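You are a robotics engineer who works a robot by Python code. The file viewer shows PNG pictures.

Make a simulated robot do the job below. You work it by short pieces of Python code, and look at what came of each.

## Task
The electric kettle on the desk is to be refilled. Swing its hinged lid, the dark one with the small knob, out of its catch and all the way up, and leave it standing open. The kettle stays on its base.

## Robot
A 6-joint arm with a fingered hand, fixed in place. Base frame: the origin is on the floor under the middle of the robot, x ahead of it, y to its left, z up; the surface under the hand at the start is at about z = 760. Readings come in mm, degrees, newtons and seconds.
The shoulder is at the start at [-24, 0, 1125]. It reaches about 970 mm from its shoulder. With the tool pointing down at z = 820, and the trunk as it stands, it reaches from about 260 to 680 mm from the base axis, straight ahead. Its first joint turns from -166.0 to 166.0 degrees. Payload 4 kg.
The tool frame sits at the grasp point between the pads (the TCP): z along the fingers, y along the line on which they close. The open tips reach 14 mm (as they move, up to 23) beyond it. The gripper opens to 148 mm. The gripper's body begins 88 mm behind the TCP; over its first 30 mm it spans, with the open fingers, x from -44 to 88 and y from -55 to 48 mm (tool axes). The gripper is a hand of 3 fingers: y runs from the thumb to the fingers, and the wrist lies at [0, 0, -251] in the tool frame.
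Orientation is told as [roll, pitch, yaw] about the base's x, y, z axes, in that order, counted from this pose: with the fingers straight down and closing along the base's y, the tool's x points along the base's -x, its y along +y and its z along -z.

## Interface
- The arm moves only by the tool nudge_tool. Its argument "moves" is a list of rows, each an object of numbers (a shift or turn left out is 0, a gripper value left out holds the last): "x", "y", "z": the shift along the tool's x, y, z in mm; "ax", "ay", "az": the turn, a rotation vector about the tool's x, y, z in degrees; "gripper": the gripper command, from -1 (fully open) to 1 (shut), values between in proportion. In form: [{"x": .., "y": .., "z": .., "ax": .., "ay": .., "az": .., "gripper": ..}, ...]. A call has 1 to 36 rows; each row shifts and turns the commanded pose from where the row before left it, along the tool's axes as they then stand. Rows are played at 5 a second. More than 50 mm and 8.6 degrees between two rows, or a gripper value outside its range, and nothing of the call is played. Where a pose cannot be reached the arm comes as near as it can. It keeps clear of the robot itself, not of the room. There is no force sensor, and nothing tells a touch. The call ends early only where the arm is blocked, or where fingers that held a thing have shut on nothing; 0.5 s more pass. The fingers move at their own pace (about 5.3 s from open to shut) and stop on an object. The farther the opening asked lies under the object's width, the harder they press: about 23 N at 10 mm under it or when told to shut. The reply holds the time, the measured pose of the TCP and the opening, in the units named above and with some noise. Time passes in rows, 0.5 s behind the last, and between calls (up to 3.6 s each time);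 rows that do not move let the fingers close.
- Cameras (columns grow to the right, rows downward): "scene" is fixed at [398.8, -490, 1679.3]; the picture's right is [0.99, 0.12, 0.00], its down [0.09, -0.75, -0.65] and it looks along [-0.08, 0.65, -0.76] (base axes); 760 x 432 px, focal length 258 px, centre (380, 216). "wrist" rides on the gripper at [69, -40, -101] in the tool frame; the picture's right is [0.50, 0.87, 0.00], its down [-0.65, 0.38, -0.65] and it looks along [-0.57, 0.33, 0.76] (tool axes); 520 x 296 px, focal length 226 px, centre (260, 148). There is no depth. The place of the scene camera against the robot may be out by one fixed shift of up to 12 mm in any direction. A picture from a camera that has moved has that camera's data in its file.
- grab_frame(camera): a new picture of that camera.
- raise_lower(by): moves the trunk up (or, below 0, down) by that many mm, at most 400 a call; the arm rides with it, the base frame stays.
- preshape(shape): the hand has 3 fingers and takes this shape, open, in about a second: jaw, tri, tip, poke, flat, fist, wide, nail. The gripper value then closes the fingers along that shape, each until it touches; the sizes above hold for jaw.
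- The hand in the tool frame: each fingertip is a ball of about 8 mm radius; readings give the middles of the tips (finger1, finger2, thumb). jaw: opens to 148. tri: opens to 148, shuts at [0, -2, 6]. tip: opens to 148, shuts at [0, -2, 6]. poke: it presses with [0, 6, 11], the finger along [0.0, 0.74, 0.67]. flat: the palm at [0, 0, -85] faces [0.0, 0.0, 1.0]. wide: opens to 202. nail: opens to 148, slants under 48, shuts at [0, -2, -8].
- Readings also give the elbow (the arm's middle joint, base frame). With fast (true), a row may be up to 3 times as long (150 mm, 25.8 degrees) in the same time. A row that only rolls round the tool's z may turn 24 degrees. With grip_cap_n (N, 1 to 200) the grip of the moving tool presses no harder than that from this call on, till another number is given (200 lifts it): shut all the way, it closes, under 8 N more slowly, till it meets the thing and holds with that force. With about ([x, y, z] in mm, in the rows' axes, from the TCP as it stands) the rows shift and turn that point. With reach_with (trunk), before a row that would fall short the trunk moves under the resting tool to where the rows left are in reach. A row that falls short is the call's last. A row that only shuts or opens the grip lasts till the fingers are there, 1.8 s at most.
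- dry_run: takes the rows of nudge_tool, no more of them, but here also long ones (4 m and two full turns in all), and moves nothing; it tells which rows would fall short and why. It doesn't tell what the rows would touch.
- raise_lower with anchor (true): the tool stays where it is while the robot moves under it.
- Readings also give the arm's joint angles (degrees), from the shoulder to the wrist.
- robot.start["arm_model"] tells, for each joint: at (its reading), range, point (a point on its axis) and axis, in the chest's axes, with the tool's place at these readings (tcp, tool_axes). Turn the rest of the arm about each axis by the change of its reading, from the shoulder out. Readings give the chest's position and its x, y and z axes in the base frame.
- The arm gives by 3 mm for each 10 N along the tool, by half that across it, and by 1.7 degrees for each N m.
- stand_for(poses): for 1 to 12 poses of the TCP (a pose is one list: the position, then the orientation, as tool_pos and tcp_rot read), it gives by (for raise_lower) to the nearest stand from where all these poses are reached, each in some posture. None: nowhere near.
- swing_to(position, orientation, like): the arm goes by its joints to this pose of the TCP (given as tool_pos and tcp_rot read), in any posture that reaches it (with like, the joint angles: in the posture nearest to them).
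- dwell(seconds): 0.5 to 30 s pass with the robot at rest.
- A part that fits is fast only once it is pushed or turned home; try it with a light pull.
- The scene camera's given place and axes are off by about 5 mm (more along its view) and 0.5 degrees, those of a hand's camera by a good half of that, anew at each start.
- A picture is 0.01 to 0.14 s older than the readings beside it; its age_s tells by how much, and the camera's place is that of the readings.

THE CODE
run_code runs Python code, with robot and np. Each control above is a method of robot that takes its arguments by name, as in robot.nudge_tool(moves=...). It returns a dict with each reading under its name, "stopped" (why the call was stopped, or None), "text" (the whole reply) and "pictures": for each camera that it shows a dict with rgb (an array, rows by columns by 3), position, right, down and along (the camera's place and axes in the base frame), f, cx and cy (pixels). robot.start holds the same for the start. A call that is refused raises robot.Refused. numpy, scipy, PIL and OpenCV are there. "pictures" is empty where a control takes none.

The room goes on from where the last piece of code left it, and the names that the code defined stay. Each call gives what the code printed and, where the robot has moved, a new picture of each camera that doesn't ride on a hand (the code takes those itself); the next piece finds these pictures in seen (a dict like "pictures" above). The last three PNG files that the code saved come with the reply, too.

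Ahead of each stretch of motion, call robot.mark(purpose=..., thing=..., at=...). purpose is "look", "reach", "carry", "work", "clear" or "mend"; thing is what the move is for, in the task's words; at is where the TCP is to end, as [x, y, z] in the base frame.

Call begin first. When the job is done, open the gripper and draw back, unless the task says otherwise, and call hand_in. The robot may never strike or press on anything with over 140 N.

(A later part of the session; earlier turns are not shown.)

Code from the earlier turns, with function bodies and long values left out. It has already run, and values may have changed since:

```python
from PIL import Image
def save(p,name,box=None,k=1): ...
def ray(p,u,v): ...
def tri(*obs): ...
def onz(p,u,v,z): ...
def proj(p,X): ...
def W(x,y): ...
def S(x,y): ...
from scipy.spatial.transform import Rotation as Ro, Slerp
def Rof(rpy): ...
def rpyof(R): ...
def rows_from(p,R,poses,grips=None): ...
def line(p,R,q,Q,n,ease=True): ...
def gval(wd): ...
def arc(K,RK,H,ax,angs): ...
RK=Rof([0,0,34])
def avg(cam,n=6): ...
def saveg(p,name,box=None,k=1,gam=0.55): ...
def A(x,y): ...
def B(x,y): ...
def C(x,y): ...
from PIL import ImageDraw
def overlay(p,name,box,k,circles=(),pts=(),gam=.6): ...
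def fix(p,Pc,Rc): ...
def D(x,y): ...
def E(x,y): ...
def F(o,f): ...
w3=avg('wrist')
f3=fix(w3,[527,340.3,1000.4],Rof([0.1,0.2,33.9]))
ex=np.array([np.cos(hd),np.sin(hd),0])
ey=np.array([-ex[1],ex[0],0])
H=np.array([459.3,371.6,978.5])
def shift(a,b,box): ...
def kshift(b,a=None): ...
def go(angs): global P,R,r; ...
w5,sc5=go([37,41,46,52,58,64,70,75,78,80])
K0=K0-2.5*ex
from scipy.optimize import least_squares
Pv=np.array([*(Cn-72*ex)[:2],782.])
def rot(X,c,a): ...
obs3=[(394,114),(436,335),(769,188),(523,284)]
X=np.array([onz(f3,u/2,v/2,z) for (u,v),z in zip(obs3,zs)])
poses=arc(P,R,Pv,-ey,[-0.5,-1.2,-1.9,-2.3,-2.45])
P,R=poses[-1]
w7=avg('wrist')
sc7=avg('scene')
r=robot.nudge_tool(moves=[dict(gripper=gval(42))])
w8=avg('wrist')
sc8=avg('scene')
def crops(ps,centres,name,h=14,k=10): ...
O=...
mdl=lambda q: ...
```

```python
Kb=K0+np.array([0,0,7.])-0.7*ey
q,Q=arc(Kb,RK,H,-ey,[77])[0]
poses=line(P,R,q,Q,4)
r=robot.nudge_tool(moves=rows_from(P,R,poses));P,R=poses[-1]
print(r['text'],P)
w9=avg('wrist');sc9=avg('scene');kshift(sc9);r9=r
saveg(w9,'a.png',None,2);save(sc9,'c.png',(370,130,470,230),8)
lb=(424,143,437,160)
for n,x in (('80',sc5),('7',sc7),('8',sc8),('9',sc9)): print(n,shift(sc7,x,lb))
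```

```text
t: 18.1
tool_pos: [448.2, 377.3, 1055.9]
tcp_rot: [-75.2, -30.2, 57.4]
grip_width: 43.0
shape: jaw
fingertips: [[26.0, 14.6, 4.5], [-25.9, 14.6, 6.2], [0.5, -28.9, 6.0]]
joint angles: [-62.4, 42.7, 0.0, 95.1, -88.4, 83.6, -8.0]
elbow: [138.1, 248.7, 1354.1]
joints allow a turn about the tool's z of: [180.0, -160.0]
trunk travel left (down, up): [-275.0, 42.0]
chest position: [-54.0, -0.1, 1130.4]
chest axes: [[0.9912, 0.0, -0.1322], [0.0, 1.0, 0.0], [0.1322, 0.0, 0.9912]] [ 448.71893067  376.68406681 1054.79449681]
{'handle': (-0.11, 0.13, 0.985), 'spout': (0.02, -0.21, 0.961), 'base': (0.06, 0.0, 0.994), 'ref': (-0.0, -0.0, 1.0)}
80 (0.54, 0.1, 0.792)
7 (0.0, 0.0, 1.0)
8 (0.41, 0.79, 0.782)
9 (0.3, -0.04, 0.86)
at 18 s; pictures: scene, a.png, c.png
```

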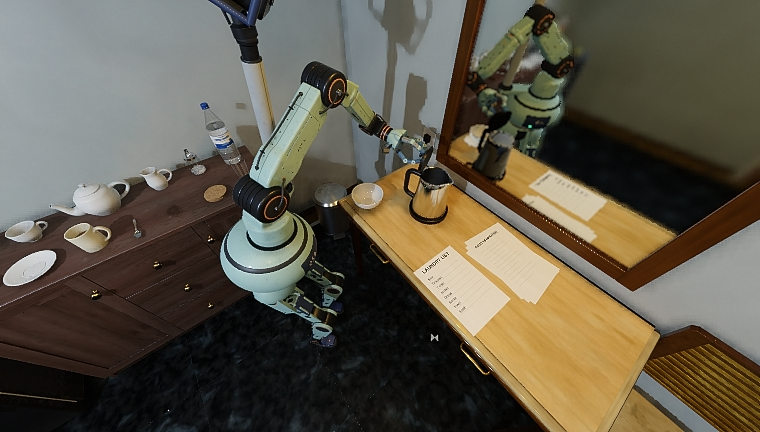

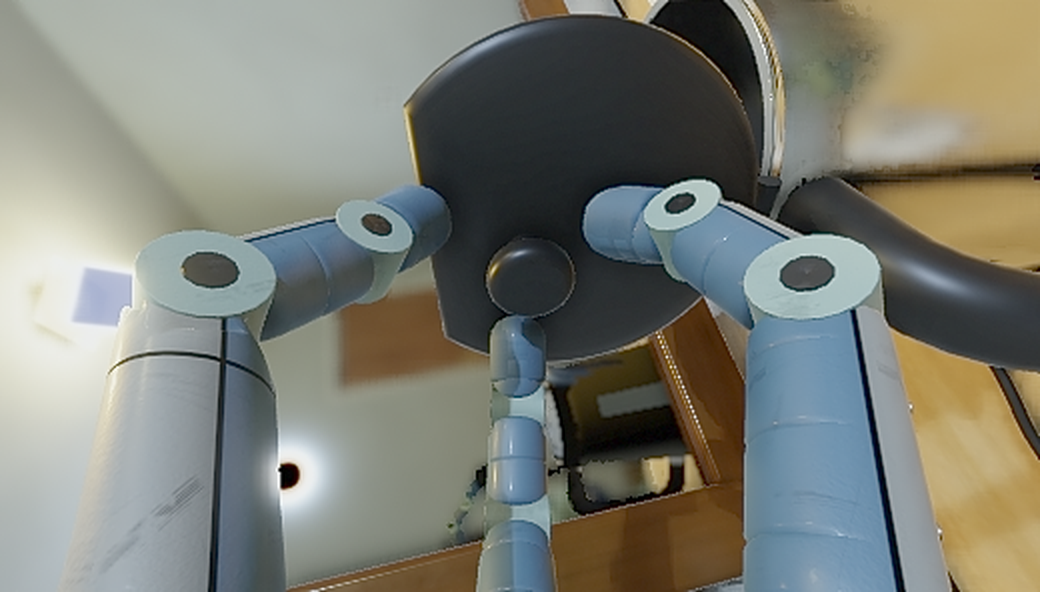

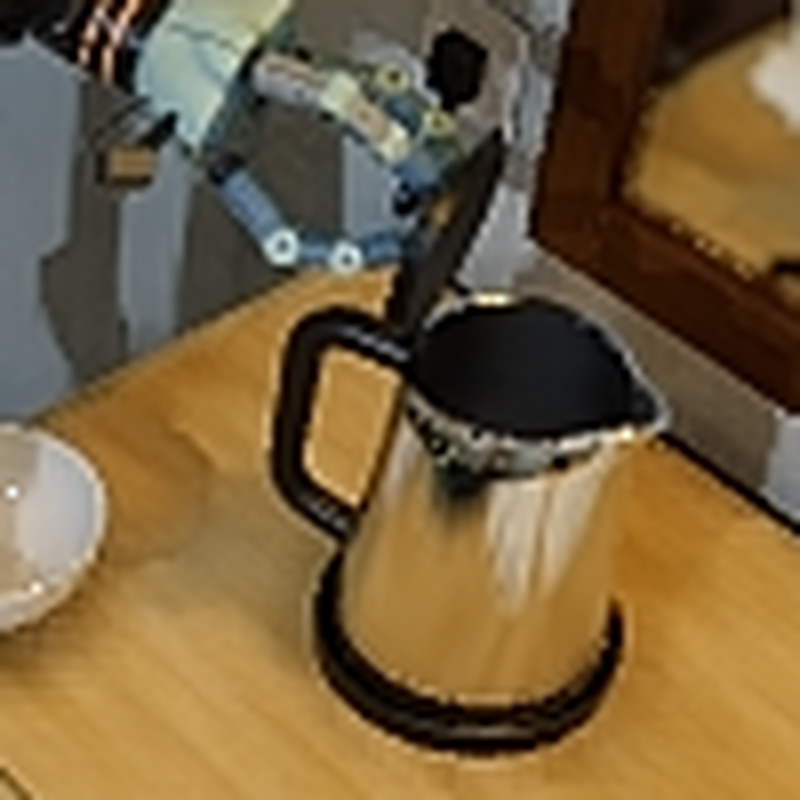

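```python
o=[(403,106),(443,335),(769,182),(531,277)]
f=least_squares(lambda q:(proj(f3,mdl(q))-np.array(o)/2).ravel(),np.zeros(4));print(f.x.round(2),f.fun.round(1))
ha=Ro.from_matrix(Rof(r9['tcp_rot'])@Rof([0.1,0.2,33.9]).T).as_rotvec(degrees=True)@-ey
print('lid angle',ha+f.x[0])
if ha+f.x[0]>78:
    z=R[:,2];T=P-z*110+np.array([0,0,80.]);Cc=P-z*75
    Q=arc(K0,RK,H,-ey,[65])[0][1];sl=Slerp([0,1],Ro.from_matrix([R,Q]))
    n=12;ts=[0.5-0.5*np.cos(np.pi*i/n) for i in range(1,n+1)]
    poses=[((1-t)**2*P+2*t*(1-t)*Cc+t*t*T,sl(min(1,t*t)).as_matrix()) for t in ts]
    robot.mark(purpose='clear',thing='kettle lid',at=[float(v) for v in T])
    r=robot.nudge_tool(moves=rows_from(P,R,poses,[None]*2+[-1]*(n-2)),grip_cap_n=200);P,R=poses[-1]
    print(r['text'])
    w10=avg('wrist');sc10=avg('scene');kshift(sc10)
    saveg(w10,'a.png',None,2);save(sc10,'c.png',(370,130,470,230),8)
```

```text
[ 1.51 -2.47 -1.92 -0.74] [-0.4  1.8 -0.7 -1.7  0.9 -1.1  0.1  0.4]
lid angle 78.94255984285601
t: 20.9
tool_pos: [351.5, 421.9, 1160.0]
tcp_rot: [-61.8, -27.7, 50.9]
grip_width: 147.5
shape: jaw
fingertips: [[71.9, 41.2, 5.8], [-71.4, 40.0, 5.6], [-0.1, -81.9, 5.9]]
joint angles: [-73.8, 30.4, 0.0, 90.2, -70.8, 87.3, -24.5]
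elbow: [78.0, 215.5, 1420.9]
joints allow a turn about the tool's z of: [190.0, -140.0]
trunk travel left (down, up): [-275.0, 42.0]
chest position: [-54.1, -0.1, 1130.3]
chest axes: [[0.9912, 0.0, -0.1321], [0.0, 1.0, 0.0], [0.1321, 0.0, 0.9912]]
{'handle': (-0.09, 0.16, 0.986), 'spout': (0.01, -0.22, 0.962), 'base': (0.05, 0.02, 0.994), 'ref': (-0.0, -0.0, 1.0)}
at 21 s; pictures: scene, a.png, c.png
```

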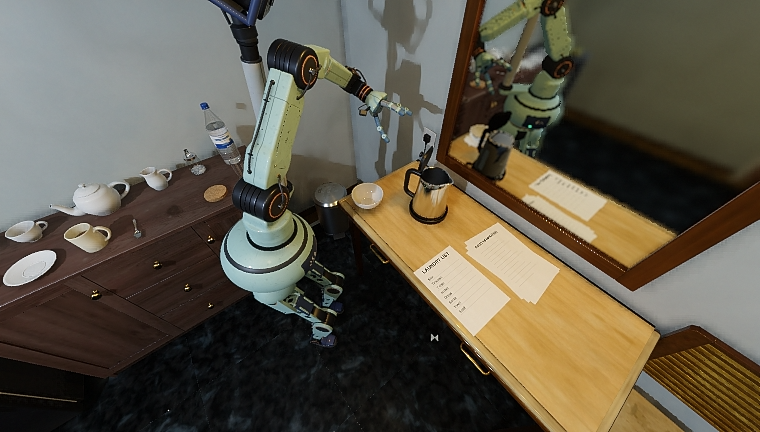

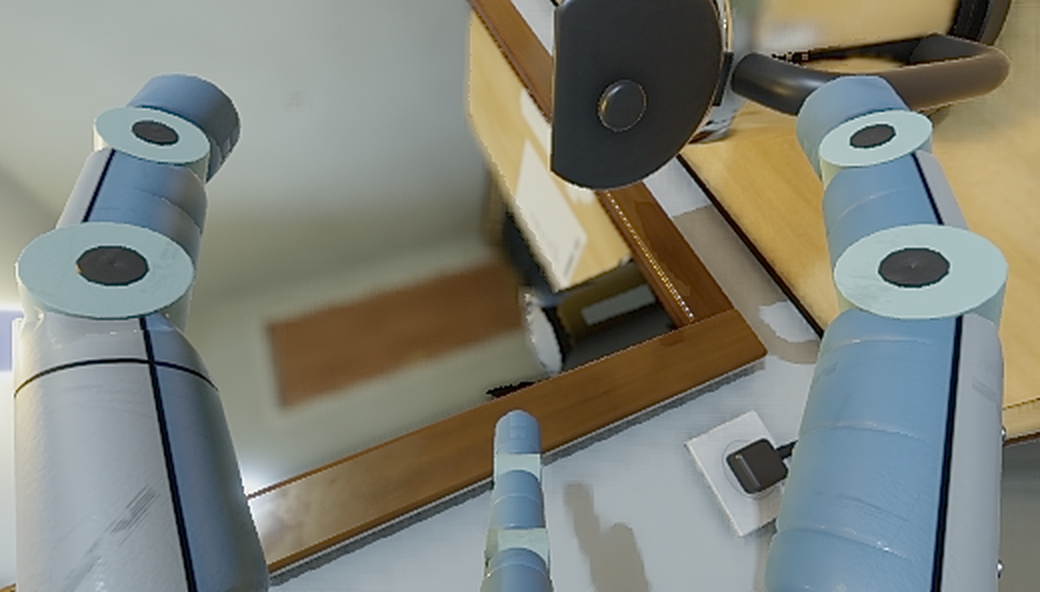

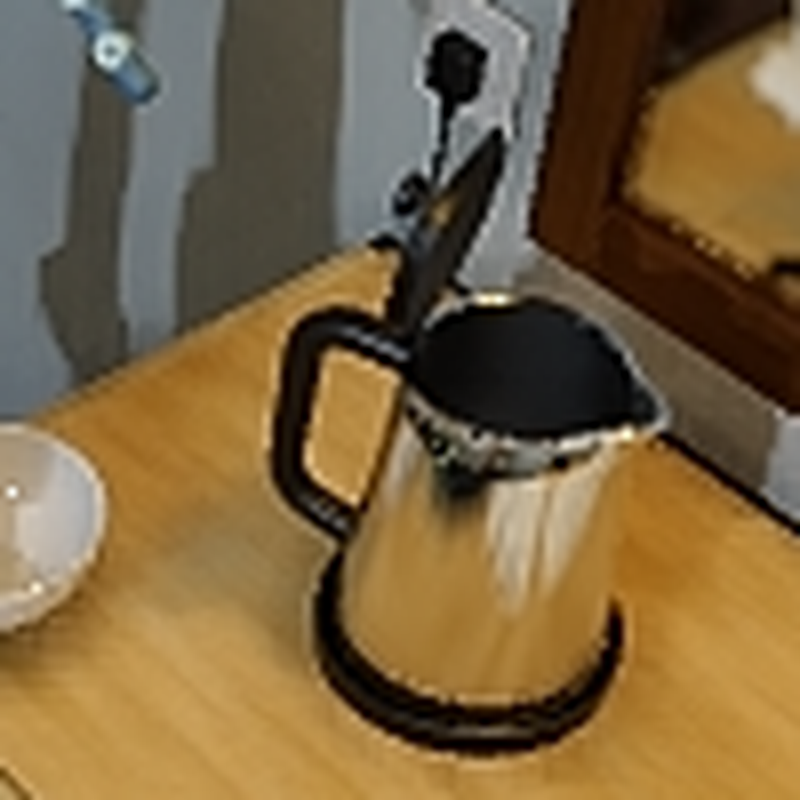

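```python
w11=avg('wrist');sc11=avg('scene');kshift(sc11)
print('lid drift px',shift(w10,w11,(265,20,350,100)))
f=least_squares(lambda a:(proj(w11,rot(np.array([[527.5,340.5,998],[569,360.5,982.5]]),H,a[0]))-np.array([(622,104),(551,170)])/2).ravel(),[80.]);print(f.x,f.fun)
im=Image.new('RGB',(1200,700))
for i,p in enumerate((sc7,sc11)): im.paste(Image.fromarray(p['rgb'].astype(np.uint8)).crop((398,135,458,205)).resize((600,700),Image.LANCZOS),(600*i,0))
im.save('a.png')
```

```text
{'handle': (-0.09, 0.12, 0.985), 'spout': (0.03, -0.22, 0.962), 'base': (0.06, -0.0, 0.994), 'ref': (-0.0, -0.0, 1.0)}
lid drift px (-0.0, 0.0, 1.0)
[87.15866882] [-1.24662091  1.51080093  0.88001291  0.04943738]
at 21 s; pictures: a.png
```

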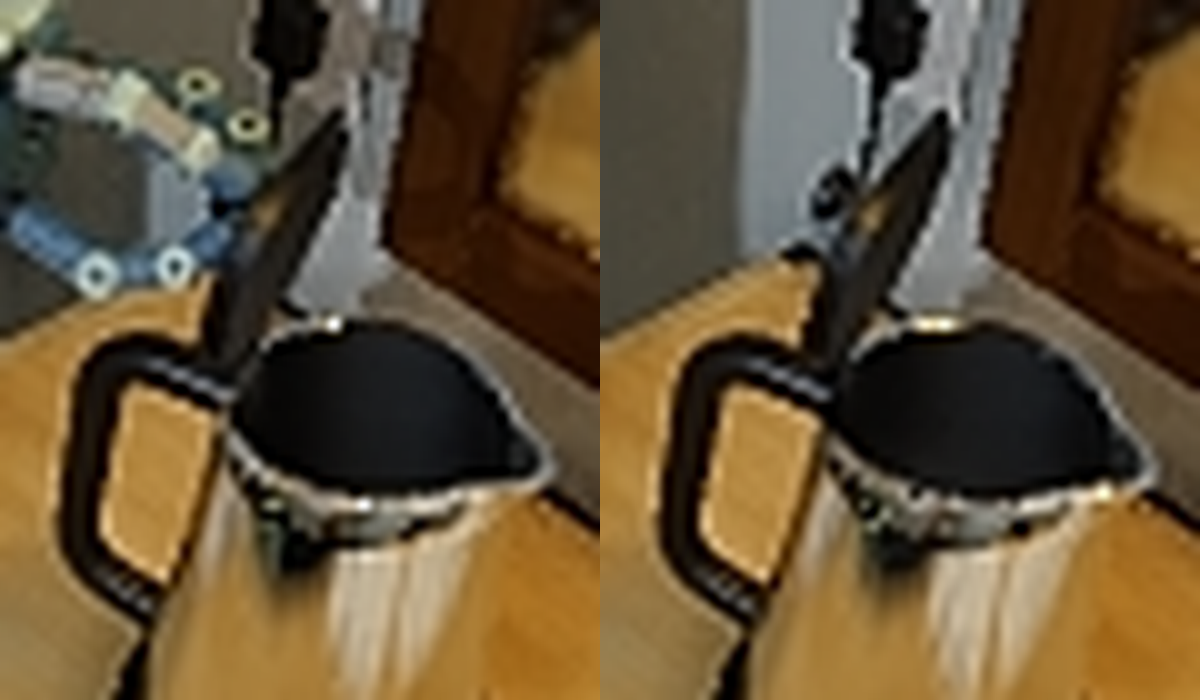

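Request:
hand_in()

```text
Handed in.
```

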